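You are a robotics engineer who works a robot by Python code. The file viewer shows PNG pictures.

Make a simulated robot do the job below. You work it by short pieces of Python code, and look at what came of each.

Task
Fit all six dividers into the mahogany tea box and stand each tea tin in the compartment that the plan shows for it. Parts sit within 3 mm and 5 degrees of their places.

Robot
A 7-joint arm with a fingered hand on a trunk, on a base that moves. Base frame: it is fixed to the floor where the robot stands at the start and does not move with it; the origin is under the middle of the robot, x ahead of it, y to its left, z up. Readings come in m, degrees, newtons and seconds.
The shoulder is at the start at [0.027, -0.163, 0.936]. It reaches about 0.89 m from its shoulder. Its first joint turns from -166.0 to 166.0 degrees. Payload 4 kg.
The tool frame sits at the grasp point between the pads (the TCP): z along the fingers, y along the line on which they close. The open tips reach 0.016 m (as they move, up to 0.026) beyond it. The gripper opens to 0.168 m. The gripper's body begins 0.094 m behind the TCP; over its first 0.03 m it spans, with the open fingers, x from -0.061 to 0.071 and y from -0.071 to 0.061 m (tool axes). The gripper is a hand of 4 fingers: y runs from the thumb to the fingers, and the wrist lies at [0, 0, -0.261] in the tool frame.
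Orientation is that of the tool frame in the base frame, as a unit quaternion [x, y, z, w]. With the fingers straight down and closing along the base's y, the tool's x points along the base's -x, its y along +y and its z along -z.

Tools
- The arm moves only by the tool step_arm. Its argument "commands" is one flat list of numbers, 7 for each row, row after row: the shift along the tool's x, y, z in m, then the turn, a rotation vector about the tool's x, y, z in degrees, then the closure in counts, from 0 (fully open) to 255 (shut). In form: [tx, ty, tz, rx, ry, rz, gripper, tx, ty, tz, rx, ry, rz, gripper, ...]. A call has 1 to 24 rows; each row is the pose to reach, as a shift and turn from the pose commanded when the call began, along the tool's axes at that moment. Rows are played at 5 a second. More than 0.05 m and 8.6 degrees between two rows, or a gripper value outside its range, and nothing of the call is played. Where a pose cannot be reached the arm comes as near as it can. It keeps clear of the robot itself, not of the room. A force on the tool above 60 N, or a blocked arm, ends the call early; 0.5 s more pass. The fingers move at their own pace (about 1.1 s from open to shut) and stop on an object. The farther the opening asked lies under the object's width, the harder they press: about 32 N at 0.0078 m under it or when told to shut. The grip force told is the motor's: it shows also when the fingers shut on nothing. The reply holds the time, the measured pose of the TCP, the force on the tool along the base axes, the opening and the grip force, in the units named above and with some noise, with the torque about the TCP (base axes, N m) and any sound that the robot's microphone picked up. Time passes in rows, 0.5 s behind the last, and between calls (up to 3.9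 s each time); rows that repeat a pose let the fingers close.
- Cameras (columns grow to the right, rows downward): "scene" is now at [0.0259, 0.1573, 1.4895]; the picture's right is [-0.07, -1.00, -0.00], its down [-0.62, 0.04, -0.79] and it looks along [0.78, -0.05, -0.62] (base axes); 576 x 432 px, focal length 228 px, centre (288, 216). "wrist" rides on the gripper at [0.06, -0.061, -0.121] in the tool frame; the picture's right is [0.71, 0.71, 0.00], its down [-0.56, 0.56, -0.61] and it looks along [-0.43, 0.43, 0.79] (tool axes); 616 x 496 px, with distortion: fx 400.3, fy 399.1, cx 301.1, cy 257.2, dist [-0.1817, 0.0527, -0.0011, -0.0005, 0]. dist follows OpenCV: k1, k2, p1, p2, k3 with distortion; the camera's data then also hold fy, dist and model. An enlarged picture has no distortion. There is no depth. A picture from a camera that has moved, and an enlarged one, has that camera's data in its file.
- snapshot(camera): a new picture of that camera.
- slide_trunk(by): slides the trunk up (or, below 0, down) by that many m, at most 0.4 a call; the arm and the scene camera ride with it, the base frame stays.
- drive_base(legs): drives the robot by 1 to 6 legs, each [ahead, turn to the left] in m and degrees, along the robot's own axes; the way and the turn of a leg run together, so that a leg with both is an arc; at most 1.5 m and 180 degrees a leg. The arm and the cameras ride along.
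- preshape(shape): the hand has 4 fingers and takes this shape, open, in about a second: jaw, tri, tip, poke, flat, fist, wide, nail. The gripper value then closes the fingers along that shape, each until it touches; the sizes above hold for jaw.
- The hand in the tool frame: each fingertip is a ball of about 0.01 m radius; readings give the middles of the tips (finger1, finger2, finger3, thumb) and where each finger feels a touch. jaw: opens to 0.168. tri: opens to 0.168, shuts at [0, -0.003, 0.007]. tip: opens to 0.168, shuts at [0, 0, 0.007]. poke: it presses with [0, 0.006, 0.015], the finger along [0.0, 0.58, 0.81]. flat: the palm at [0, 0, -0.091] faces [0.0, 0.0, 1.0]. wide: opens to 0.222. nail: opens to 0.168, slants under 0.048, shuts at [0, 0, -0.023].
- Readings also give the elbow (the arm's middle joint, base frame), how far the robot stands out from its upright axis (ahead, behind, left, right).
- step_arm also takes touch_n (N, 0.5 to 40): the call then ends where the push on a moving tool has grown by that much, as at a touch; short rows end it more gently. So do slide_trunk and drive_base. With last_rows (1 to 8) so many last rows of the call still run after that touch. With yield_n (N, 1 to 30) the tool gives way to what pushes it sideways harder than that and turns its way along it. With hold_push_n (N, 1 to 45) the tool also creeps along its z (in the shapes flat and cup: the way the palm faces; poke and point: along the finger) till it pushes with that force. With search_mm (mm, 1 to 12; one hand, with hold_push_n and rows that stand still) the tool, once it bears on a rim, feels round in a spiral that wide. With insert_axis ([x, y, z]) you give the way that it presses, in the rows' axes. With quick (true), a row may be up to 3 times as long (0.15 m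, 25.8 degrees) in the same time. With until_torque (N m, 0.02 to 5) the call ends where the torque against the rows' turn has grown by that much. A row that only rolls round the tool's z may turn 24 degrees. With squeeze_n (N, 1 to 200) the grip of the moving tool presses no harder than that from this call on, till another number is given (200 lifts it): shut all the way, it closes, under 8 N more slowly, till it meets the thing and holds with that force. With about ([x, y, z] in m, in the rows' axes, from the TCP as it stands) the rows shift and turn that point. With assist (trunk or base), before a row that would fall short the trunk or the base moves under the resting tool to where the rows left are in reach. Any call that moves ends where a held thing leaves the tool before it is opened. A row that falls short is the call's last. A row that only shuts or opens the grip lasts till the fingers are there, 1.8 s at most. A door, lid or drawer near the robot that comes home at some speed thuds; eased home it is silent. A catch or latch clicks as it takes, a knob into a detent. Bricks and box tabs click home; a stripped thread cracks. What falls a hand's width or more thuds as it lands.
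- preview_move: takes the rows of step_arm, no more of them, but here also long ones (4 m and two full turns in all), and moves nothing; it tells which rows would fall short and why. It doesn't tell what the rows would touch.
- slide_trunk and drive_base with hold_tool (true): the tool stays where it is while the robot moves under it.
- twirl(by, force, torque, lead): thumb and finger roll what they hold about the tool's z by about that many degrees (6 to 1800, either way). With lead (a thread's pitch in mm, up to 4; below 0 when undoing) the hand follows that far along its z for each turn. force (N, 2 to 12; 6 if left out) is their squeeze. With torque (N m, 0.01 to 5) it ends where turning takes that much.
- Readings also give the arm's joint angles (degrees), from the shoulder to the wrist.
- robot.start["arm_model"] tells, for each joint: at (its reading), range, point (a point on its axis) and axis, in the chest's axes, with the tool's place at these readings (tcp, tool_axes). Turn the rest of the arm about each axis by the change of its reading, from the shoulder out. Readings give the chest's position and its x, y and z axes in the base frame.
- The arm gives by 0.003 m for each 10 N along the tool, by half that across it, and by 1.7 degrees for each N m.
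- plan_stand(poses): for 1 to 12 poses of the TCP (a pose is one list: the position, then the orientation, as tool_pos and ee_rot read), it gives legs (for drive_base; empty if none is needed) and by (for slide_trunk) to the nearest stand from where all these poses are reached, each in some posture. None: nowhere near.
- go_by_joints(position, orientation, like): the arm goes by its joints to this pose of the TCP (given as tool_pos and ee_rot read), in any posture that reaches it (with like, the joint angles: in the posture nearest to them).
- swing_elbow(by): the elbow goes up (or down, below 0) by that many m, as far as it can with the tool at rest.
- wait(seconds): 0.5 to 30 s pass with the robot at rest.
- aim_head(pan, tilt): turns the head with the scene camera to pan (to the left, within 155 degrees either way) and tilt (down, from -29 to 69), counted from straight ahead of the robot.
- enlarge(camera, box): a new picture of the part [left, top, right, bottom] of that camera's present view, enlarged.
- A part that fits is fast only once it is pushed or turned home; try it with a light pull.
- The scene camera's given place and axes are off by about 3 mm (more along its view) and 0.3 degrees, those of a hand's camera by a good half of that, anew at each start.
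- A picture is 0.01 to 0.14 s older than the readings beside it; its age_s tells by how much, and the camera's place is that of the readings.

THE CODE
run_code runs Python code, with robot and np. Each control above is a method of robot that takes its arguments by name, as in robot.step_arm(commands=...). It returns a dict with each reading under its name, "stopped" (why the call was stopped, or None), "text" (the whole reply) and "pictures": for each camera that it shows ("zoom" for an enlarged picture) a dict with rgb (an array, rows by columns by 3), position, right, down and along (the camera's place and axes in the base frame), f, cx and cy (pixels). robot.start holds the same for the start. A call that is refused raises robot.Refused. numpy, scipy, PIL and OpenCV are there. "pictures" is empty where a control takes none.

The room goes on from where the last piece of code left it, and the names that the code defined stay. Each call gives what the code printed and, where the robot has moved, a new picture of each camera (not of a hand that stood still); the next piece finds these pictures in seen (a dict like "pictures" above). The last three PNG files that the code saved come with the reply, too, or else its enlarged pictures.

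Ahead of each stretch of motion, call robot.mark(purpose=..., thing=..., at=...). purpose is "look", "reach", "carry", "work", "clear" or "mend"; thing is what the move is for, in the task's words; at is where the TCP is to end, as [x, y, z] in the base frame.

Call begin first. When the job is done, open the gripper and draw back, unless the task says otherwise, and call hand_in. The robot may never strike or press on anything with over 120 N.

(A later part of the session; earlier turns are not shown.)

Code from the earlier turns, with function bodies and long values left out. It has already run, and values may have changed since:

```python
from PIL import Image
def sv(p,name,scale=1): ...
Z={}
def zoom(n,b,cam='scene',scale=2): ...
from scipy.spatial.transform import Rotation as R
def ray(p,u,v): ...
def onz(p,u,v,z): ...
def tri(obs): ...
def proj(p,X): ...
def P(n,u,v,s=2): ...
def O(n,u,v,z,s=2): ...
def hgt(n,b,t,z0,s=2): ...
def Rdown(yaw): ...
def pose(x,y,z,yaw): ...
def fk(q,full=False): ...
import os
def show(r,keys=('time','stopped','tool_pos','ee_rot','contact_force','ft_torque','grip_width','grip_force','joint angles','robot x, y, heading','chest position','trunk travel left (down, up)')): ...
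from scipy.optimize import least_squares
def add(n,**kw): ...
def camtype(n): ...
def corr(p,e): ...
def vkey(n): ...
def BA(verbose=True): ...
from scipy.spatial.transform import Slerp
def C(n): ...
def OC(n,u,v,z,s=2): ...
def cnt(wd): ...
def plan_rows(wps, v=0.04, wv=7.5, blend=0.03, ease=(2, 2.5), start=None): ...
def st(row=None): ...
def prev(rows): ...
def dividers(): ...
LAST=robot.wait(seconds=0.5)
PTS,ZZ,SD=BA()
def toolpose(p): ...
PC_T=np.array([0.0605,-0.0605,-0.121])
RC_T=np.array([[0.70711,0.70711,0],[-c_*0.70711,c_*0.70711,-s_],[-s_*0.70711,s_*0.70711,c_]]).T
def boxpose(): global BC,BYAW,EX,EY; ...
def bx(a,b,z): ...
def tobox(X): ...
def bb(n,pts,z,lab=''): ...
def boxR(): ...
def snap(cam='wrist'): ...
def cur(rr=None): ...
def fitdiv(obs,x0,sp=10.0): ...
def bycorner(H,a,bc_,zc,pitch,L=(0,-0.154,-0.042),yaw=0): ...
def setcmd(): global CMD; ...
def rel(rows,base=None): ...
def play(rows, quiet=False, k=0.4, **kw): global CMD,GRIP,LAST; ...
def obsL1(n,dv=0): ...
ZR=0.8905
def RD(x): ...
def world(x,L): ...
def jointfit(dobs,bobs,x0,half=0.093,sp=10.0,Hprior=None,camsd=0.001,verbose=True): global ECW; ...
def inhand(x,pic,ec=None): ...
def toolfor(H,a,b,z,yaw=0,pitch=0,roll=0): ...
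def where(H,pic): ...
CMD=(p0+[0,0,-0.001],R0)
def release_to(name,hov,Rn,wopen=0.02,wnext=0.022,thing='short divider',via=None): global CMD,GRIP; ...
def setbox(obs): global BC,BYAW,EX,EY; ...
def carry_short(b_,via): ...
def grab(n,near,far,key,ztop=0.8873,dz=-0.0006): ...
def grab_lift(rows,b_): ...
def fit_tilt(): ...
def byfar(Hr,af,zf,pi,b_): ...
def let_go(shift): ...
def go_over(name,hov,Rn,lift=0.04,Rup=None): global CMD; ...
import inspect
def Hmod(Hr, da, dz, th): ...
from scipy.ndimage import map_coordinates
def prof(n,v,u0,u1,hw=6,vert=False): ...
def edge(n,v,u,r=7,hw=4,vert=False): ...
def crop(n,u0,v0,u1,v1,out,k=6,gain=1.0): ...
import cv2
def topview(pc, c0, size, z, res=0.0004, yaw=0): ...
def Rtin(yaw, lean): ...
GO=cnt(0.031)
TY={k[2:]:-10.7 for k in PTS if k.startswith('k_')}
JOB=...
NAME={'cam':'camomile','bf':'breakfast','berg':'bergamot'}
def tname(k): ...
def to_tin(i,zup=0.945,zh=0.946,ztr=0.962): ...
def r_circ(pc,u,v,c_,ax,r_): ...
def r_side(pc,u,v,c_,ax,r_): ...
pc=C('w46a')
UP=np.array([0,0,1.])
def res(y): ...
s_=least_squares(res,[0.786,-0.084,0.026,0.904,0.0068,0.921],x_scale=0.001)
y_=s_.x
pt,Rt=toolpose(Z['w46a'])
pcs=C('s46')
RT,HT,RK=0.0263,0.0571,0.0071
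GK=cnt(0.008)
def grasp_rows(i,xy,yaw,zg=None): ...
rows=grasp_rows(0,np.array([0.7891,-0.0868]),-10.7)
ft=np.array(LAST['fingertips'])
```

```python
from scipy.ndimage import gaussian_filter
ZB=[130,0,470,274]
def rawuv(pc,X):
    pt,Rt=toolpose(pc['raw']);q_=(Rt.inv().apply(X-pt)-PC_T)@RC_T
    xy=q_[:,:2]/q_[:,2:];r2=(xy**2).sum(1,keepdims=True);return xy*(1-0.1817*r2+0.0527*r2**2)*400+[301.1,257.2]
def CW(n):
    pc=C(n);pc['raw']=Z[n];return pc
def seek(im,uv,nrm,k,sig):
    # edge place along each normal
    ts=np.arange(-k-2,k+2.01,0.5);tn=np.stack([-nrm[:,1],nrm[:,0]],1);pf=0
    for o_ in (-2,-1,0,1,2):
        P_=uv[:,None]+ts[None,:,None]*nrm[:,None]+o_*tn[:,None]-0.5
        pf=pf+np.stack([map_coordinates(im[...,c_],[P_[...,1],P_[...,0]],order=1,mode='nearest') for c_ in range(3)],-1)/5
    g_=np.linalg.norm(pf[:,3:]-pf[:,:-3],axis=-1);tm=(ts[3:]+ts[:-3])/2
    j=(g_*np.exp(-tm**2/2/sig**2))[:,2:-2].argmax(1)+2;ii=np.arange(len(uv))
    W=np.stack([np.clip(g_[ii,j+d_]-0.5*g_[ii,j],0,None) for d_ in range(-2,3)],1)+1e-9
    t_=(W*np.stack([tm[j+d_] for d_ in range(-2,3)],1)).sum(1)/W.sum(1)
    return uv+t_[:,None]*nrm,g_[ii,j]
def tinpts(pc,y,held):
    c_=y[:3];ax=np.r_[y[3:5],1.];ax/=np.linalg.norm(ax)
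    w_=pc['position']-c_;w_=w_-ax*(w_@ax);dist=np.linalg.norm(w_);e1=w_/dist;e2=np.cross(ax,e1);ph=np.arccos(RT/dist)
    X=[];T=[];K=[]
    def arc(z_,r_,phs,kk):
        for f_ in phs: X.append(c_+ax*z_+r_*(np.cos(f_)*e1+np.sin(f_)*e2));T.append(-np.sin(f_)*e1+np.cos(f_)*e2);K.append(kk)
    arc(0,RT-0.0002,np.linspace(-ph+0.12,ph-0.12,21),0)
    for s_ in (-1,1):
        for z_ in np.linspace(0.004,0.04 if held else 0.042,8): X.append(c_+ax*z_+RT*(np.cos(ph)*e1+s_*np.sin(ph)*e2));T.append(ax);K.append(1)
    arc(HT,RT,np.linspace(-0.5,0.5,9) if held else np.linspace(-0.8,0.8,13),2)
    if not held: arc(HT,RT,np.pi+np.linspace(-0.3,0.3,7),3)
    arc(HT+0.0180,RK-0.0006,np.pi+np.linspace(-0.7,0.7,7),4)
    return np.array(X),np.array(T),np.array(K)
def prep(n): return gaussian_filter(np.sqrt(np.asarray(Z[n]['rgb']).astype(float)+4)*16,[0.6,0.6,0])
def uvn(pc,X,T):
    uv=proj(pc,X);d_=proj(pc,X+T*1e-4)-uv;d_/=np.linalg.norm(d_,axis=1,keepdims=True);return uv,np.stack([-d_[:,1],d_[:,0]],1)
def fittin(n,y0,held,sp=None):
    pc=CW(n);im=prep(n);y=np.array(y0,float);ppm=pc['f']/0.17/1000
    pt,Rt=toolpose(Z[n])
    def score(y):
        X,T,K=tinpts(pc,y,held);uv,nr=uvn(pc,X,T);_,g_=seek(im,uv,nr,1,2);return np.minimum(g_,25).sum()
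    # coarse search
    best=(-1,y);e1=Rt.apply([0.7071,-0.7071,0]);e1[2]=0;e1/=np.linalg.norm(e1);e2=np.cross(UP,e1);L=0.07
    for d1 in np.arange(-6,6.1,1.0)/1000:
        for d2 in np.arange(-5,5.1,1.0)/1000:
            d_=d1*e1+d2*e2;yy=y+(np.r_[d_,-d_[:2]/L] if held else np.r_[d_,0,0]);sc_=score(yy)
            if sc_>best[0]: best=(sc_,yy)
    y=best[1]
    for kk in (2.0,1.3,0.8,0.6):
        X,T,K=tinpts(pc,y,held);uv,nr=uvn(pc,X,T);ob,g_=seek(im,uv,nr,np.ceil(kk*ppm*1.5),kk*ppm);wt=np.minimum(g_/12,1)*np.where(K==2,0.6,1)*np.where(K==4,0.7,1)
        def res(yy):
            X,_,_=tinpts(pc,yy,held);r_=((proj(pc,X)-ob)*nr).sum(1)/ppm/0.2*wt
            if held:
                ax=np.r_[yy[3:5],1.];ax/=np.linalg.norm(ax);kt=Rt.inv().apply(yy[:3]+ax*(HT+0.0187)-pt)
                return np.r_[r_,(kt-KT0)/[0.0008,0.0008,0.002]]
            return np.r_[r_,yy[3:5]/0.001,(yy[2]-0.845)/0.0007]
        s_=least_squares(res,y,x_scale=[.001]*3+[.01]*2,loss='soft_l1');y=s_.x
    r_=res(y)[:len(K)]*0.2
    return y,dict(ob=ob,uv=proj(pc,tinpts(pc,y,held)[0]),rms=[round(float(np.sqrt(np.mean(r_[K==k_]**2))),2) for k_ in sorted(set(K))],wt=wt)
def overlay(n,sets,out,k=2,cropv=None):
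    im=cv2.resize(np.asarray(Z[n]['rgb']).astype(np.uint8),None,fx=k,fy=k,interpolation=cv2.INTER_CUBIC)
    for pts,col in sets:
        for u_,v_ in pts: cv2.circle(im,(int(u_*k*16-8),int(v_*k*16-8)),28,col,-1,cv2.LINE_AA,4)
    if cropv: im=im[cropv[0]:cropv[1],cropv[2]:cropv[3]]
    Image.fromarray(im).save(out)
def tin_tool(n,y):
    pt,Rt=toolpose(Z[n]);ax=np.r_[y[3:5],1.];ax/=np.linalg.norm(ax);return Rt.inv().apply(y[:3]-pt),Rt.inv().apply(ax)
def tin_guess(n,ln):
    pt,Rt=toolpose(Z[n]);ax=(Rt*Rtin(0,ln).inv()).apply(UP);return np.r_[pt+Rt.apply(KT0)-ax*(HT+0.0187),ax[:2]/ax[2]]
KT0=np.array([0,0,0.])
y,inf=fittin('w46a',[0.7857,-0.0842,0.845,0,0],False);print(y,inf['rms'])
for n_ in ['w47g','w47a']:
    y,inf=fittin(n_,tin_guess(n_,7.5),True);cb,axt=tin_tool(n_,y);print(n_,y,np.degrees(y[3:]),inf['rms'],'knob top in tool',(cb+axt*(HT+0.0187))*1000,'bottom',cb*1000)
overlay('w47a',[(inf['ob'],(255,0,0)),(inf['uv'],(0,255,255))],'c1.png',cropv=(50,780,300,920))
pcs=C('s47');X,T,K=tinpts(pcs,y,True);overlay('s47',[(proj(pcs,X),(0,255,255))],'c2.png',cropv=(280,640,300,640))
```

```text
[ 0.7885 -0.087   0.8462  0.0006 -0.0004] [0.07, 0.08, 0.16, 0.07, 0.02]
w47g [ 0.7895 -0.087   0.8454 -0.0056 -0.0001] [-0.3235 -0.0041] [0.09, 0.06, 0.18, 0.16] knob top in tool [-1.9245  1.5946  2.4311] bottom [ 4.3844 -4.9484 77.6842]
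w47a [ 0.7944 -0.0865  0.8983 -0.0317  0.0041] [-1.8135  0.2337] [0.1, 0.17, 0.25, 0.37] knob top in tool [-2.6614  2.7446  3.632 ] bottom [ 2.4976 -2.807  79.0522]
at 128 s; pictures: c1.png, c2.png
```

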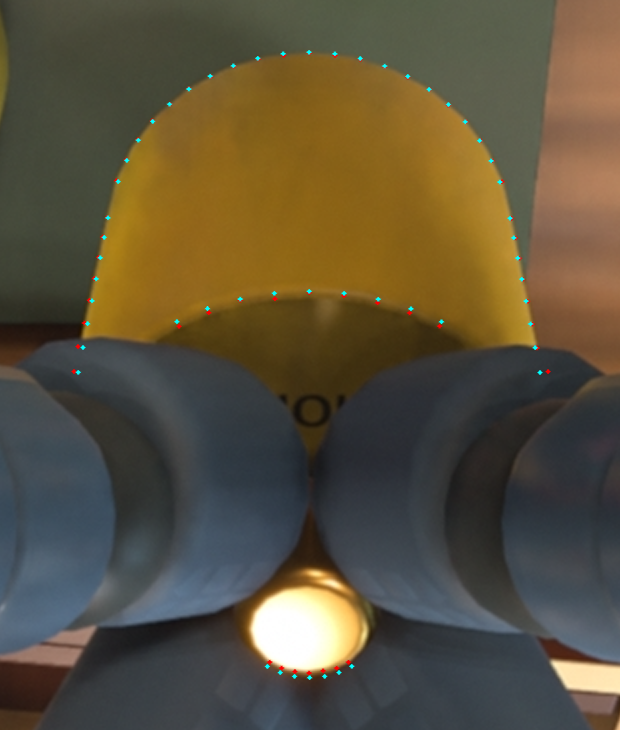

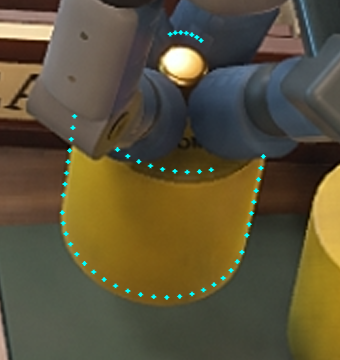

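```python
def lidfit(n,xy,z=0.902,r0=0.026,phs=None,verbose=True):
    pc=C(n);im=prep(n);y=np.r_[xy,r0];phs=np.linspace(0,2*np.pi,48,endpoint=False) if phs is None else phs
    E=np.stack([np.cos(phs),np.sin(phs),0*phs],1);T=np.stack([-np.sin(phs),np.cos(phs),0*phs],1)
    for kk in (4,2.5,1.5):
        uv,nr=uvn(pc,np.r_[y[:2],z]+y[2]*E,T);ob,g_=seek(im,uv,nr,int(kk*1.5),kk);wt=np.minimum(g_/15,1)
        res=lambda yy:((proj(pc,np.r_[yy[:2],z]+yy[2]*E)-ob)*nr).sum(1)*wt/0.3
        y=least_squares(res,y,x_scale=0.001,loss='soft_l1').x
    if verbose: print(n,y*1000,'rms px',np.sqrt(np.mean(res(y)**2))*0.3)
    return y
for k_ in ['bf1','cam2','rose']: lidfit('s47',PTS['k_'+k_][:2])
for k_ in ['mint1','bf2','bf3','rooibos','berg2','mint2']: lidfit('s45t',PTS['k_'+k_][:2])
def fullfit(n,xy):
    # silhouette only, free radius and lid height
    pc=C(n);im=prep(n);y=np.r_[xy,0.026,0.902]
    def pts(y):
        c_=np.r_[y[:2],0.845];w_=(pc['position']-c_)*[1,1,0];e1=w_/np.linalg.norm(w_);e2=np.cross(UP,e1);X=[];T=[]
        for f_ in np.linspace(-1.4,1.4,25): X.append(c_+y[2]*(np.cos(f_)*e1+np.sin(f_)*e2));T.append(-np.sin(f_)*e1+np.cos(f_)*e2)
        for f_ in np.pi+np.r_[np.linspace(-1.4,-0.5,10),np.linspace(0.5,1.4,10)]: X.append(np.r_[y[:2],y[3]]+y[2]*(np.cos(f_)*e1+np.sin(f_)*e2));T.append(-np.sin(f_)*e1+np.cos(f_)*e2)
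        for f_ in np.linspace(-1,1,10): X.append(np.r_[y[:2],y[3]]+y[2]*(np.cos(f_)*e1+np.sin(f_)*e2));T.append(-np.sin(f_)*e1+np.cos(f_)*e2)
        for s_ in(-1,1):
            for z_ in np.linspace(0.005,0.05,10): X.append(c_+s_*y[2]*e2+UP*z_);T.append(UP)
        return np.array(X),np.array(T)
    for kk in (4,2.5,1.5):
        uv,nr=uvn(pc,*pts(y));ob,g_=seek(im,uv,nr,int(kk*1.5),kk);wt=np.minimum(g_/15,1)
        res=lambda yy:((proj(pc,pts(yy)[0])-ob)*nr).sum(1)*wt/0.3
        y=least_squares(res,y,x_scale=0.001,loss='soft_l1').x
    print(n,y*1000,'rms px',np.sqrt(np.mean(res(y)**2))*0.3);return y
for k_ in ['bf1','cam2']: fullfit('s47',PTS['k_'+k_][:2])
for k_ in ['mint1','bf3','mint2']: fullfit('s45t',PTS['k_'+k_][:2])
zoom('s47x',[268,212,358,279],'scene')
```

```text
s47 [ 759.8793 -222.7764   25.7208] rms px 0.326109546896304
s47 [ 773.2813 -153.9101   25.8457] rms px 0.1725211366274157
s47 [ 689.365  -137.8082   25.8691] rms px 0.1335590754886067
s45t [ 746.6319 -291.6323   25.8014] rms px 0.18447899329134151
s45t [ 733.3423 -360.4531   25.9069] rms px 0.2975082261971608
s45t [ 662.8105 -275.6304   25.9252] rms px 0.16087501807494095
s45t [ 649.6229 -344.3357   25.8339] rms px 0.17328041113780462
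s45t [ 579.0291 -259.5717   25.8636] rms px 0.22193141458140866
s45t [ 565.8208 -328.1952   25.7727] rms px 0.22348216113352054
s47 [ 760.6007 -223.2745   25.8448  901.0399] rms px 0.2675756397134446
s47 [ 774.0125 -154.4289   25.9746  900.867 ] rms px 0.36053759643944805
s45t [ 747.1144 -292.2427   25.7289  901.147 ] rms px 0.343513881647932
s45t [ 663.4323 -276.4546   26.0473  900.6956] rms px 0.19034992627868771
s45t [ 566.2912 -329.2897   25.977   900.447 ] rms px 0.47572808128950606
at 128 s; pictures: s47x.png
```

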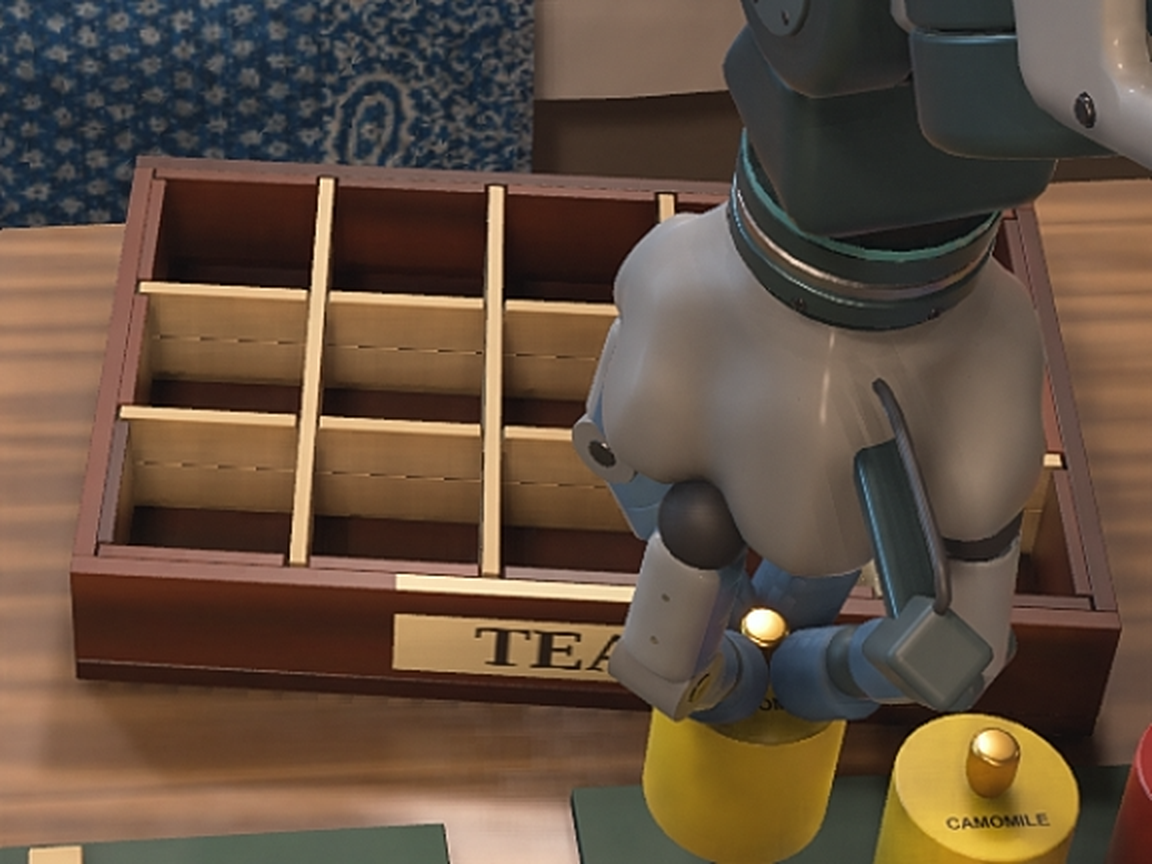

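```python
RT,HT,RK=0.026,0.056,0.007
HK=0.0185
src=inspect.getsource(tinpts).replace('0.04 if held else 0.042','0.029 if held else 0.040').replace('HT+0.0180','HT+0.0178');exec(src);tinpts_src=src
KT0=np.array([-0.0012,0.0012,0.001])
y,inf=fittin('w46a',[0.7857,-0.0842,0.845,0,0],False);print(y,inf['rms'])
for n_ in ['w47g','w47a']:
    y,inf=fittin(n_,tin_guess(n_,7.5),True);cb,axt=tin_tool(n_,y);print(n_,y,np.degrees(y[3:]),inf['rms'],'knob top in tool',(cb+axt*(HT+HK))*1000,'bottom',cb*1000)
PLACED=[]
def occluded(o_,X,cyl):
    m_=np.zeros(len(X),bool)
    for c_,z0,z1,r_ in cyl:
        for z_ in np.linspace(max(z0,ZR+0.0005),z1,8):
            P_=X+(o_-X)*((z_-X[:,2])/(o_[2]-X[:,2]))[:,None];m_|=np.linalg.norm(P_[:,:2]-c_[:2],axis=1)<r_
    return m_
def boxpts():
    L=[]
    AC=[-0.061,0,0.061];BCs=[-0.122,-0.061,0,0.061,0.122];sp_=np.linspace(-0.021,0.021,6)
    for a_ in [-0.033,-0.028,0.028,0.033,-0.089,0.089,-0.101,0.101]:
        for b_ in BCs:
            for d_ in sp_: L.append((a_,b_+d_,0,1))
    for b_ in [s_*v_ for s_ in(-1,1) for v_ in (0.028,0.033,0.089,0.094,0.150,0.162)]:
        for a_ in AC:
            for d_ in sp_: L.append((a_+d_,b_,1,0))
    return np.array(L)
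BP=boxpts()
def vismask(uv):
    u_,v_=uv.T
    return (v_>2)&((v_<152)|((u_>190)&(u_<405)&(v_<166))|((u_<85)&(v_<215))|((u_>500)&(v_<215))|((v_>258)&(v_<375)&(np.abs(u_-298)<(v_-270)*0.5-6)))
def fitbox(n,ytin,e0=None):
    base=CW(n);im=prep(n);X=np.array([bx(a_,b_,ZR) for a_,b_,_,_ in BP]);T=BP[:,2:3]*EX+BP[:,3:4]*EY
    cyl=[(bx(a_,b_,0),ZR,0.9065,0.031) for a_,b_ in PLACED]+[(bx(a_,b_,0),0.905,0.925,0.012) for a_,b_ in PLACED]
    if ytin is not None: cyl.append((ytin[:3],ytin[2],ytin[2]+HT,0.0295))
    uv=proj(base,X);Hh,Ww=im.shape[:2]
    ok=vismask(rawuv(base,X))&~occluded(base['position'],X,cyl)&(uv[:,0]>8)&(uv[:,0]<Ww-8)&(uv[:,1]>8)&(uv[:,1]<Hh-8)
    X,T,B=X[ok],T[ok],BP[ok];ppm=base['f']/0.2/1000
    mah=(np.abs(B[:,0])>0.0885)&(B[:,3]==1)|(np.abs(B[:,1])>0.149)&(B[:,2]==1)
    def cam(e_): return corr(base,e_)
    Rc=np.stack([base['right'],base['down'],base['along']],1);e0=EC0.copy() if e0 is None else e0;best=(-1,e0)
    for d1 in np.arange(-4,4.1,0.8)/1000:
        for d2 in np.arange(-4,4.1,0.8)/1000:
            e_=e0+np.r_[Rc.T@(d1*EX+d2*EY),0,0,0];uv,nr=uvn(cam(e_),X,T);sc_=np.minimum(seek(im,uv,nr,1,2)[1],40).sum()
            if sc_>best[0]: best=(sc_,e_)
    e_=best[1]
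    for kk in (1.3,0.8,0.6):
        uv,nr=uvn(cam(e_),X,T);ob,g_=seek(im,uv,nr,np.ceil(kk*ppm*1.5),kk*ppm);wt=np.minimum(g_/15,1)
        res=lambda ee:np.r_[((proj(cam(ee),X)-ob)*nr).sum(1)/ppm/0.6*wt,(ee-e0)/np.array([0.0012]*3+[0.004]*3)]
        s_=least_squares(res,e_,x_scale=0.001,loss='soft_l1',f_scale=0.6);e_=s_.x
    r_=res(e_)[:len(X)]*0.6
    return e_,dict(ob=ob,uv=proj(cam(e_),X),rms=round(float(np.sqrt(np.mean(r_**2))),2),n=(int((B[:,3]==1).sum()),int((B[:,2]==1).sum())),r=r_,B=B)
EC0=np.array([0.001,-0.002,-0.002,-0.0015,0.002,-0.0004])
def retarget(n,y,e_):
    # tin pose in the frame in which the box is where BC says
    p1=C(n);p2=corr(p1,e_);R1=np.stack([p1['right'],p1['down'],p1['along']],1);R2=np.stack([p2['right'],p2['down'],p2['along']],1);M=R2@R1.T
    ax=np.r_[y[3:5],1.];ax/=np.linalg.norm(ax);return M@(y[:3]-p1['position'])+p2['position'],M@ax
def upright(ax):
    k_=np.cross(ax,UP);return R.from_rotvec(k_/max(np.linalg.norm(k_),1e-9)*np.arcsin(min(1,np.linalg.norm(k_))))
AIM=np.array([0.0018,-0.0015])
def hover_pose(i,cb,axt,zb=ZR+0.008):
    k,a_,b_,ln=JOB[i];Rt=Rtin(BYAW,ln);Rt=upright(Rt.apply(axt))*Rt
    return bx(a_+AIM[0],b_+AIM[1],zb)-Rt.apply(cb),Rt
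def measure(i,n,show=True):
    k,a_,b_,ln=JOB[i];zoom(n,ZB,'wrist',1)
    y,inf=fittin(n,tin_guess(n,ln),True);e_,ib=fitbox(n,y);c_,ax=retarget(n,y,e_);cb,axt=tin_tool(n,y)
    off=(tobox(c_)-[a_,b_,0])*1000
    print(k,'bottom off a,b,z mm',np.round(off,1),'tilt a,b deg',np.round(np.degrees([ax@EX,ax@EY]),1),'rms',inf['rms'],ib['rms'],ib['n'],'e',np.round(e_*1000,1),'knob',np.round((cb+axt*(HT+HK))*1000,1),'bottom',np.round(cb*1000,1),'raw',np.round((tobox(y[:3])-[a_,b_,0])*1000,1))
    if show: overlay(n,[(inf['ob'],(255,0,0)),(inf['uv'],(0,255,255)),(ib['ob'],(255,0,0)),(ib['uv'],(0,255,0))],'c1.png',cropv=(0,900,0,1232))
    return c_,ax
ph,Rh=hover_pose(0,cb,axt)
rows=plan_rows([(ph+[0,0,0.003]-0.03*EX,Rh,GK),(ph,Rh,GK,0.02)],v=0.04,blend=0.012,start=CMD);rows+=[rows[-1]]
print(CMD[0],ph)
if 'every row' in prev(rows):
    play(rows);c_,ax=measure(0,'w48a');zoom('s48',[268,212,358,279],'scene')
```

```text
[ 0.7871 -0.0867  0.8492  0.0011 -0.0005] [0.07, 0.05, 0.18, 0.06, 0.02]
w47g [ 0.7883 -0.0868  0.8475  0.0013 -0.0008] [ 0.0743 -0.0464] [0.09, 0.07, 0.13, 0.13] knob top in tool [-1.4508  1.191   1.5006] bottom [ 5.0843 -5.633  75.399 ]
w47a [ 0.793  -0.0862  0.9008 -0.0286  0.0001] [-1.6367  0.0041] [0.1, 0.16, 0.24, 0.36] knob top in tool [-2.1625  1.9326  2.2821] bottom [ 3.283  -3.5439 76.3808]
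[ 0.7881 -0.0862  0.9767] [ 1.028  -0.1218  0.975 ]
9 rows: every row is in reach
fingertips at the last pose, as now bent (base frame): [[1.022, -0.11, 0.967], [1.039, -0.117, 0.969], [1.034, -0.134, 0.969], [1.015, -0.129, 0.967]]
t=130.1 stop=None p=[ 1.0277 -0.1206  0.9729] F=[-0.4, -0.1, 0.0] T=[0.01, -0.01, -0.01] w=0.017 gf=11.7 q=[5.5, -7.9, 56.4, 38.8, 5.1, 79.1, -39.7] chest z=1.1075 err mm=[-0.2579  1.2217 -2.0396] deg=[ 0.1547  0.0066 -0.3574]
    fingertips: [[0.014, 0.0003, 0.0048], [-0.0002, 0.0128, 0.0046], [-0.0132, -0.0001, 0.0045], [0.0006, -0.0149, 0.0048]] | touch: [[0.0067, 0.0, 0.0052], [-0.0002, 0.0057, 0.0049], [-0.007, 0.0003, 0.0049], [0.0006, -0.0074, 0.0055]] | joints allow a turn about the tool's z of: [240.0, -130.0]
cam1 bottom off a,b,z mm [ -2.7   1.9 895.8] tilt a,b deg [ 0.  -0.7] rms [0.13, 0.23, 0.1, 0.14] 0.15 (36, 41) e [ 1.2 -3.1 -1.6 -0.9  0.7 -3.6] knob [-1.7  1.6  2. ] bottom [ 4.4 -3.3 76.1] raw [  0.5   0.7 896.7]
at 130 s; pictures: scene, wrist, w48a.png, c1.png, s48.png
```

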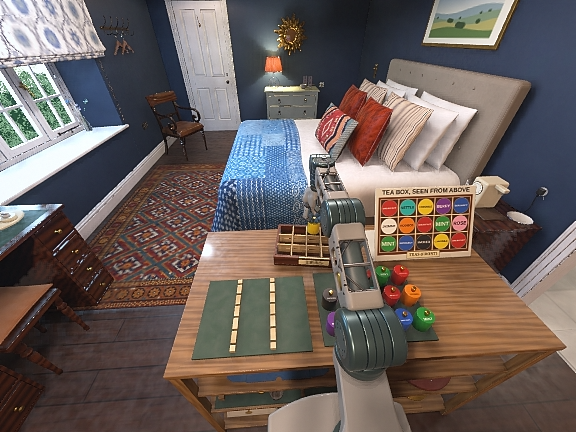

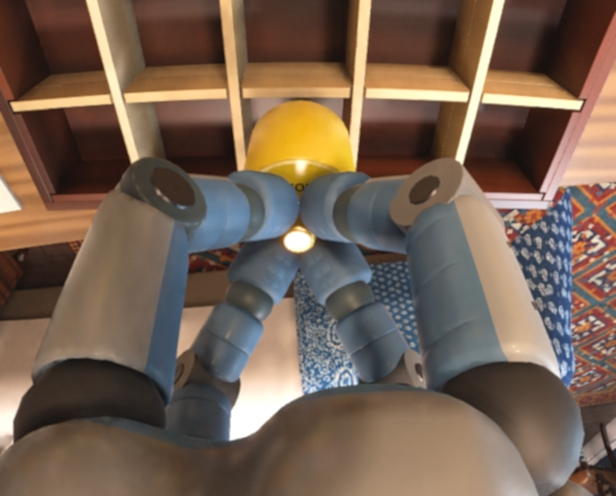

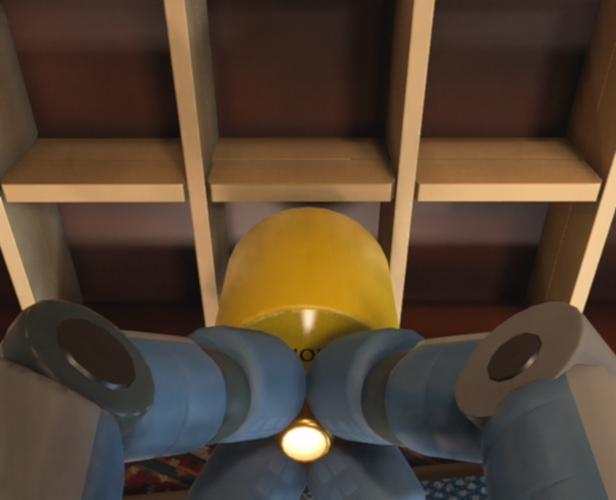

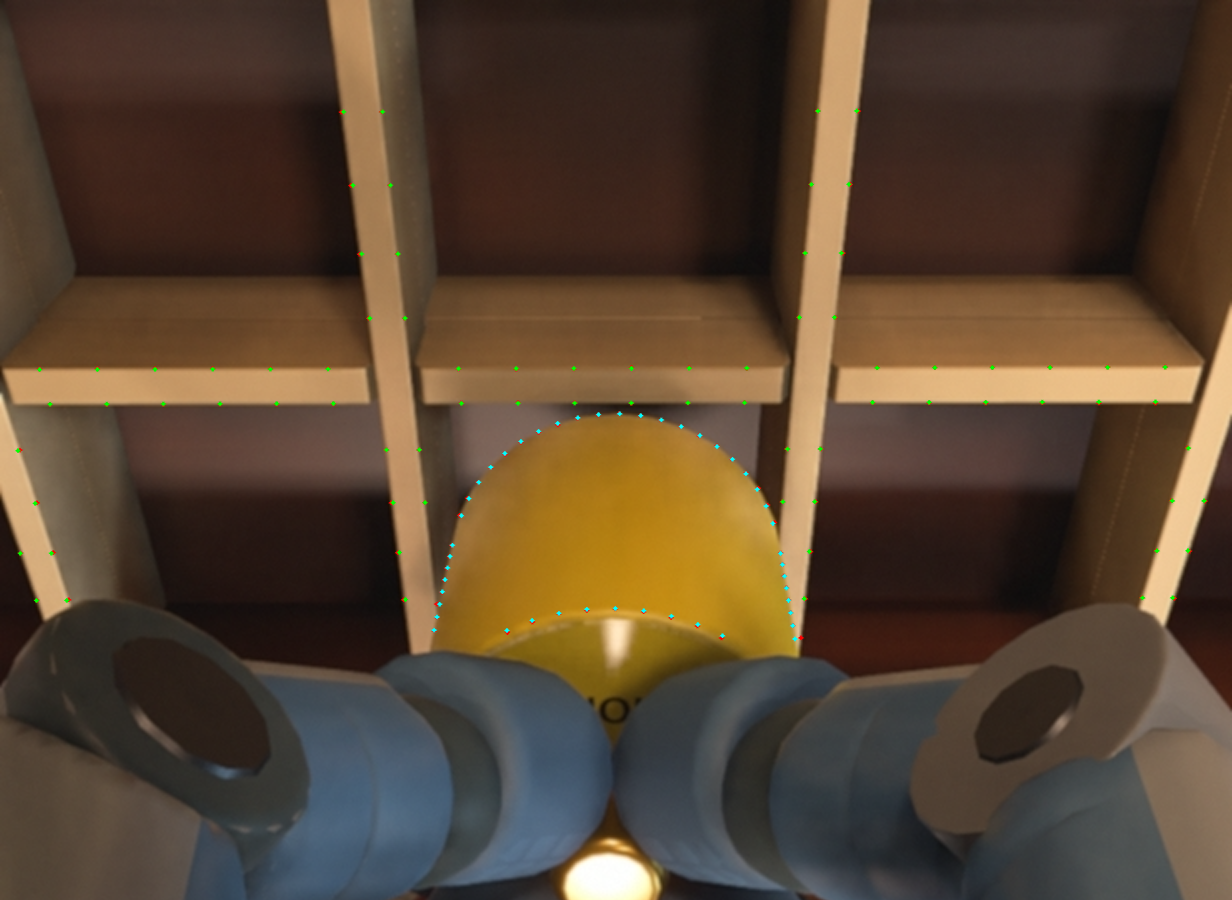

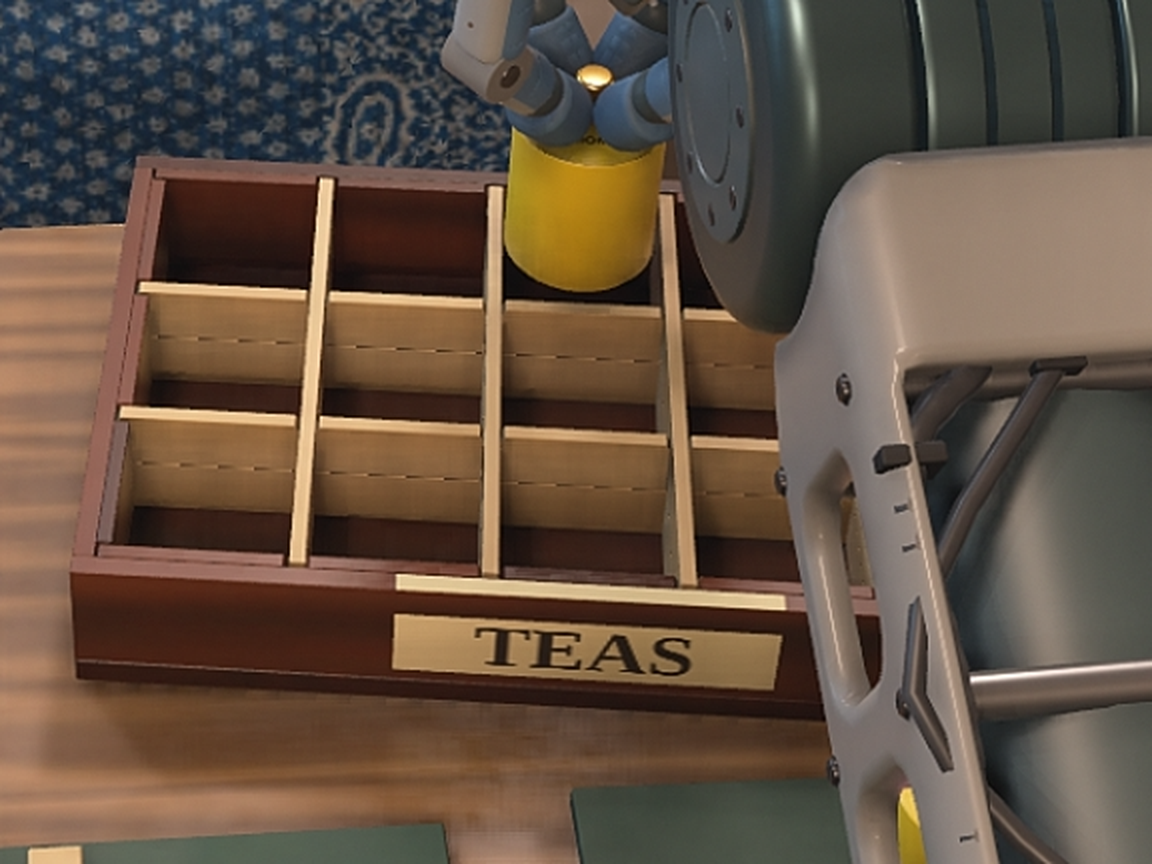

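```python
zoom('s48b',[300,226,328,247],'scene')
pcs=C('s48b');im=prep('s48b')
# local offset of the scene camera from the divider edges
L_=np.array([(a_,b_,0,1) for a_ in (0.028,0.033) for b_ in np.linspace(-0.02,0.02,9)]+[(a_,b_,1,0) for b_ in (0.028,0.033,-0.028,-0.033) for a_ in np.r_[np.linspace(0.0,0.02,4),np.linspace(0.04,0.05,3)]])
X=np.array([bx(a_,b_,ZR) for a_,b_,_,_ in L_]);T=L_[:,2:3]*EX+L_[:,3:4]*EY;d_=np.zeros(3)
for kk in (6,4,3):
    uv,nr=uvn(pcs,X+d_,T);ob,g_=seek(im,uv,nr,kk*2,kk)
    d_=np.r_[least_squares(lambda q_:((proj(pcs,X+np.r_[q_,0])-ob)*nr).sum(1),d_[:2],x_scale=.001,loss='soft_l1').x,0]
print(d_*1000)
o_=C('w48a')['position'];v_=(c_-0.026*EX-o_);v_/=np.linalg.norm(v_)
for dd in (-0.002,0,0.002):
    Xt,Tt,K=tinpts(pcs,np.r_[c_+d_+dd*v_,ax[:2]],True);sel=(K==0);uv,nr=uvn(pcs,Xt[sel],Tt[sel]);o2,g_=seek(im,uv,nr,10,6);print(dd,np.round(((uv-o2)*nr).sum(1),1))
Xt,Tt,K=tinpts(pcs,np.r_[c_+d_,ax[:2]],True)
overlay('s48b',[(proj(pcs,X+d_),(0,255,0)),(proj(pcs,Xt),(0,255,255))],'c1.png')
```

```text
[0.2818 0.1626 0.    ]
-0.002 [-3.9 -0.6 -0.8 -0.3 -0.4 -0.7 -0.9 -1.3 -1.8 -1.7 -1.8 -1.3 -1.6 -1.2 -0.8 -0.4 -0.4 -0.3 -0.4 -0.4 -0.2]
0 [-3.3  0.8  1.3  1.8  2.3  2.3  1.9  1.9  1.4  1.7  1.3  1.8  1.5  1.8  1.9  1.9  1.9  1.8  1.2  0.8  0.2]
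0.002 [1.8 2.3 3.5 4.3 4.9 4.9 4.9 5.  4.5 4.9 4.5 5.  4.8 4.3 4.9 4.5 4.4 4.  2.9 2.2 0.8]
at 130 s; pictures: s48b.png, c1.png
```

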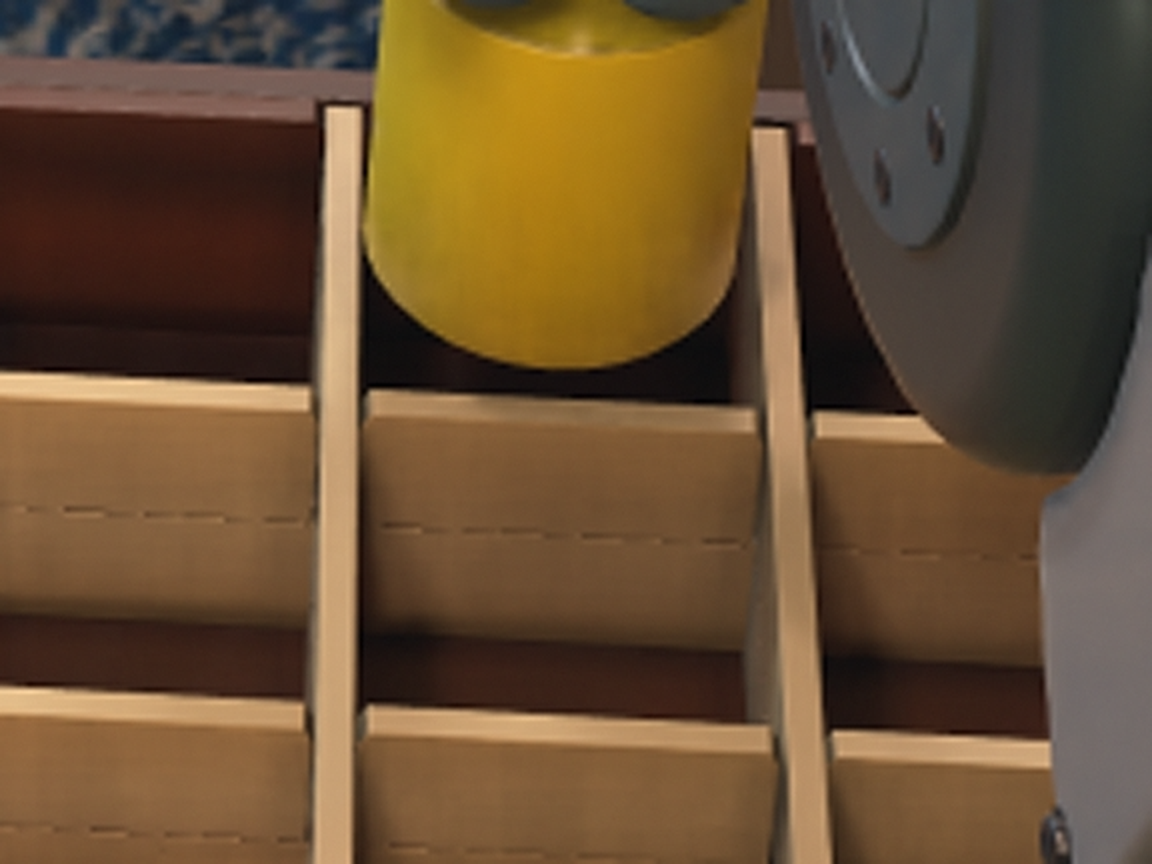

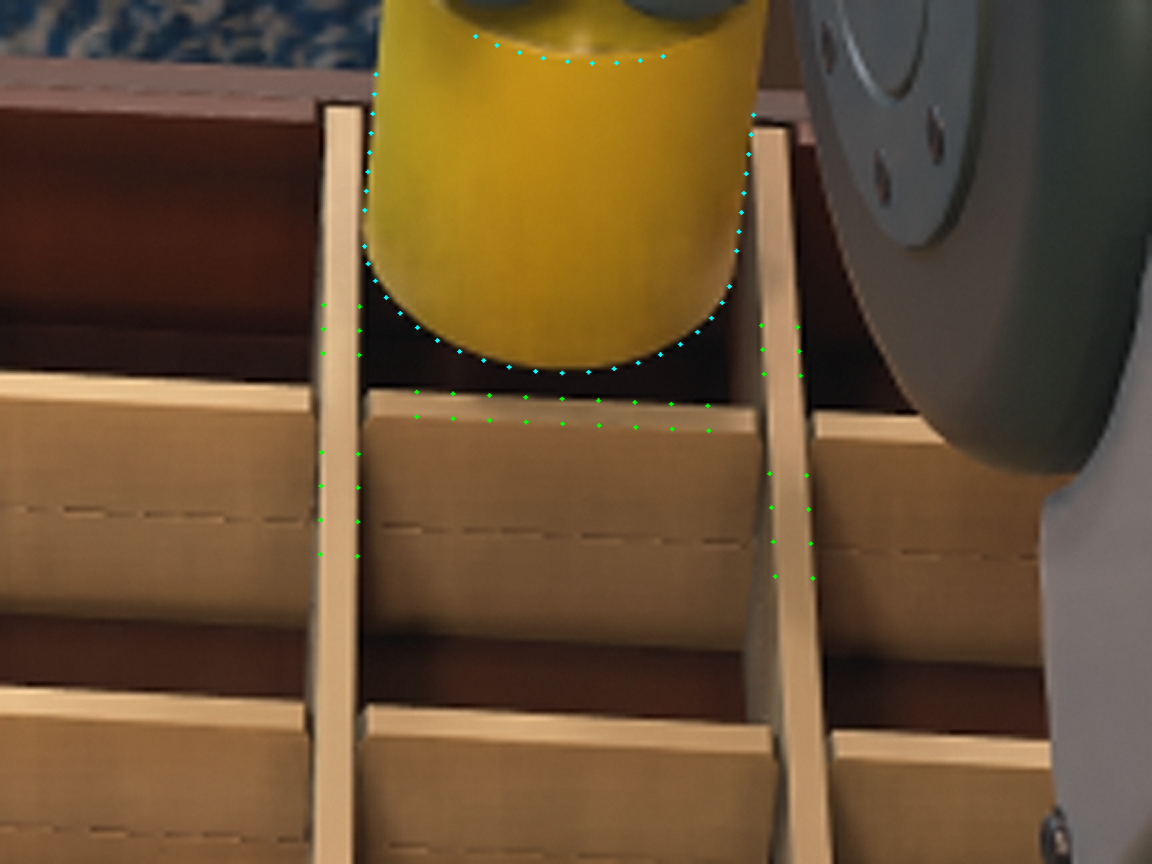

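```python
ZF=0.8485
def lower_rows(i,n,c_,ax,zend=ZF+0.0008):
    k,a_,b_,ln=JOB[i]
    pt,Rt=toolpose(Z[n]);e_=LASTE
    c_=c_+np.r_[-0.00035*EX[:2],0.0009]
    # lever from the TCP to the tin's bottom, as measured
    lev=LEV;Ru=upright(ax);p0,R0=CMD;rows=[]
    z0=c_[2];z1=min(z0-0.001,max(ZR+0.0035,z0-0.0035));z2=ZR+0.001
    zs=[z1,z2]+list(np.linspace(z2,zend,int(np.ceil((z2-zend)/0.0049))+1)[1:])
    for z_ in zs: rows.append((p0+(bx(a_,b_,z_)-c_)+lev-Ru.apply(lev),Ru*R0,GK))
    return rows
src=inspect.getsource(measure).replace("    off=(","    global LEV,LASTE,CBN;LEV=y[:3]-toolpose(Z[n])[0];LASTE=e_;CBN=(cb,axt)\n    off=(");exec(src);measure_src=src
c_,ax=measure(0,'w48a',False)
def set_down(i,n,c_,ax):
    k,a_,b_,ln=JOB[i];rows=lower_rows(i,n,c_,ax)
    robot.mark(purpose='carry',thing=tname(k),at=list(rows[-1][0]))
    play(rows,touch_n=4);short=(CMD[0]-rows[-1][0])[2]
    print('short of the end by mm',round(short*1000,1))
    return short<0.003
ok=set_down(0,'w48a',c_,ax)
c2_,ax2=measure(0,'w49a',False)
def release(i):
    k,a_,b_,ln=JOB[i];p0,R0=CMD
    robot.mark(purpose='clear',thing=tname(k),at=list(p0+[0,0,0.03]))
    play([(p0,R0,GO),(p0+[0,0,0.001],R0,GO),(p0+[0,0,0.003],R0,GO)]);PLACED.append((a_,b_))
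if ok: release(0)
zoom('w49b',ZB,'wrist',1);zoom('s49b',[300,226,328,247],'scene',1)
```

```text
cam1 bottom off a,b,z mm [ -2.7   1.9 895.7] tilt a,b deg [ 0.1 -0.7] rms [0.13, 0.23, 0.1, 0.14] 0.14 (36, 41) e [ 1.2 -3.1 -1.6 -0.9  0.7 -3.6] knob [-1.7  1.6  2. ] bottom [ 4.4 -3.3 76.1] raw [  0.5   0.7 896.7]
t=132.8 stop=None p=[ 1.0317 -0.1239  0.926 ] F=[-0.1, 0.6, -0.3] T=[-0.01, 0.0, 0.03] w=0.0166 gf=11.3 q=[6.1, -8.8, 58.7, 43.8, 4.8, 71.8, -39.1] chest z=1.1075 err mm=[ 1.3109 -0.7006 -0.8447] deg=[ 0.2055 -0.0043 -0.0234]
    fingertips: [[0.014, 0.0003, 0.0048], [-0.0002, 0.0128, 0.0046], [-0.0132, -0.0001, 0.0045], [-0.0002, -0.0146, 0.0052]] | touch: [[0.0062, 0.0, 0.0053], [-0.0003, 0.0061, 0.0055], [-0.0068, 0.0003, 0.0052], [0.0, -0.0083, 0.0045]] | joints allow a turn about the tool's z of: [250.0, -130.0]
short of the end by mm -0.3
cam1 bottom off a,b,z mm [  0.4  -0.1 847.6] tilt a,b deg [1.2 0.1] rms [0.15, 0.23, 0.25, 0.08] 0.1 (28, 24) e [ 1.8 -4.  -1.8 -0.7  2.2  0.1] knob [-2.   2.1  2.8] bottom [ 4.7 -4.3 76.8] raw [  4.4  -2.4 849. ]
t=134.5 stop=None p=[ 1.0303 -0.1232  0.9289] F=[0.1, -0.1, 0.4] T=[0.02, -0.02, 0.0] w=0.0308 gf=0.0 q=[6.1, -8.7, 58.5, 43.6, 4.9, 72.2, -39.2] chest z=1.1075 err mm=[-0.662   0.2879 -0.6032] deg=[ 0.0495  0.0819 -0.1679]
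    fingertips: [[0.0255, -0.0004, 0.0073], [-0.0007, 0.0255, 0.006], [-0.0247, -0.0003, 0.0065], [-0.0002, -0.0261, 0.0074]] | joints allow a turn about the tool's z of: [250.0, -130.0]
at 135 s; pictures: scene, wrist, w49a.png, w49b.png, s49b.png
```

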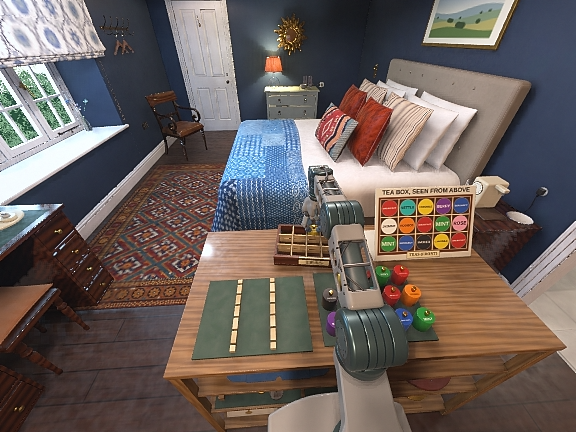

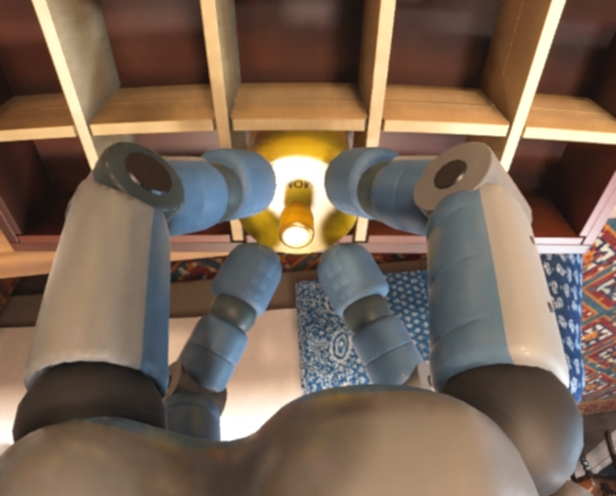

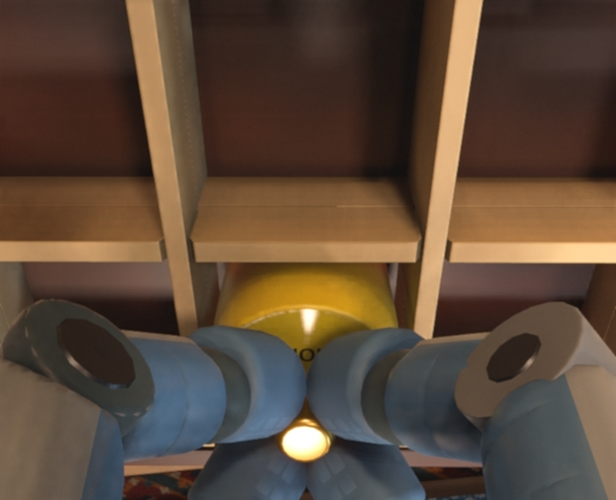

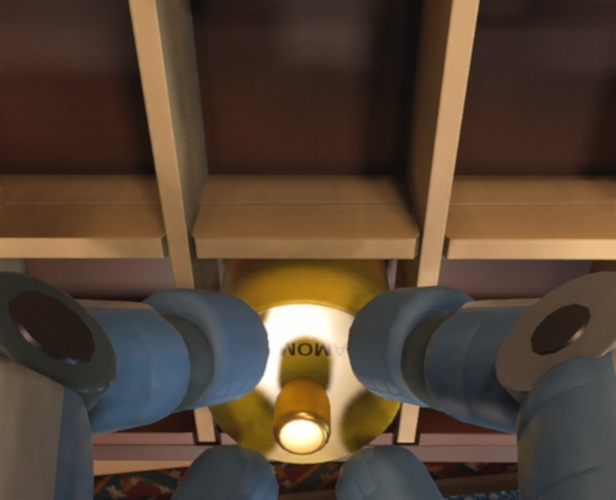

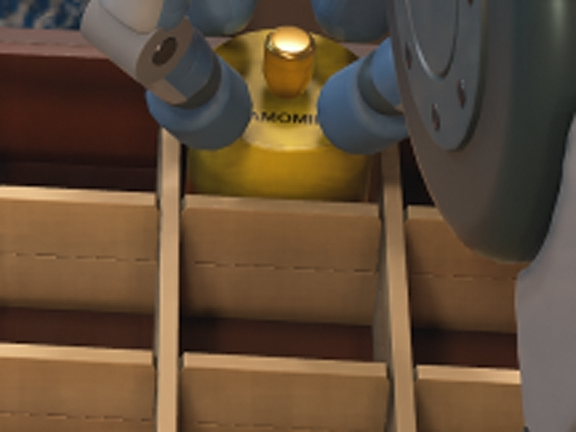

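```python
JOB[1]=('bf1',0.061,0.122,12);JOB[2]=('nettle',0.061,0.061,9)
ONMAT=set(TY)-{'cam1'}
def seated(n,a_,b_):
    # lid centre of a standing tin in box coordinates, from the wrist picture
    e_,ib=fitbox(n,np.r_[bx(a_,b_,ZF),0,0]);pc=corr(C(n),e_);im=prep(n);y=bx(a_,b_,ZF+HT)
    w_=(pc['position']-y)*[1,1,0];f0=np.arctan2(w_[1],w_[0]);phs=f0+np.r_[np.linspace(-0.45,0.45,9),np.pi+np.linspace(-1.0,1.0,15)]
    E=np.stack([np.cos(phs),np.sin(phs),0*phs],1);T=np.stack([-np.sin(phs),np.cos(phs),0*phs],1);ppm=pc['f']/0.17/1000
    for kk in (2,1,0.6):
        uv,nr=uvn(pc,y+RT*E,T);ob,g_=seek(im,uv,nr,np.ceil(kk*ppm*1.5),kk*ppm);wt=np.minimum(g_/12,1)
        y=least_squares(lambda yy:np.r_[((proj(pc,yy+RT*E)-ob)*nr).sum(1)*wt/ppm/0.2,(yy[2]-ZF-HT)/0.0005],y,x_scale=0.001,loss='soft_l1').x
    print('seated lid off mm',np.round((tobox(y)-[a_,b_,0])*1000,1));return y
seated('w49b',0.061,0)
print('board corner',OC('s46',1073,352,0.839))
def matfit(i,n,show=True):
    k,a_,b_,ln=JOB[i];zoom(n,[200,60,400,260],'wrist',1);del_=os.remove(n+'.png')
    y,inf=fittin(n,np.r_[PTS['k_'+k][:2]+MOFF,0.8478,0,0],False)
    o_=C(n)['position'];kt=y[:3]+[0,0,HT+HK];kt=o_+(kt-o_)*(0.8478+HT+HK-o_[2])/(kt[2]-o_[2])
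    print(k,'knob',np.round(kt,4),'vs scene mm',np.round((kt-PTS['k_'+k])[:2]*1000,1),'z fit',round(y[2],4),'rms',inf['rms'])
    if show: overlay(n,[(inf['ob'],(255,0,0)),(inf['uv'],(0,255,255))],'c1.png',k=1.5,cropv=(0,700,170,750))
    return kt,inf
import os
MOFF=np.array([0.002,-0.002])
to_tin(1,zup=0.958,ztr=0.968,zh=0.948)
kt,inf=matfit(1,'w50a')
```

```text
seated lid off mm [  3.7  -0.7 902.1]
board corner [ 0.8439 -0.3278  0.839 ]
t=136.9 stop=None p=[ 0.7586 -0.223   0.9491] F=[-0.5, 0.1, -0.1] T=[0.03, 0.0, 0.0] w=0.0305 gf=0.2 q=[36.4, -25.5, 3.1, 128.4, -2.4, 36.5, -54.1] chest z=1.108 err mm=[-0.5847 -0.9892  1.1384] deg=[-0.4052 -0.0858  0.1305]
    fingertips: [[0.0257, -0.0001, 0.0069], [-0.0007, 0.0255, 0.006], [-0.0247, -0.0003, 0.0065], [0.0, -0.0251, 0.007]] | joints allow a turn about the tool's z of: [240.0, -120.0]
bf1 knob [ 0.7599 -0.2238  0.9223] vs scene mm [ 0.8 -1.8] z fit 0.8478 rms [0.12, 0.07, 0.41, 0.05, 0.05]
at 137 s; pictures: scene, wrist, c1.png
```

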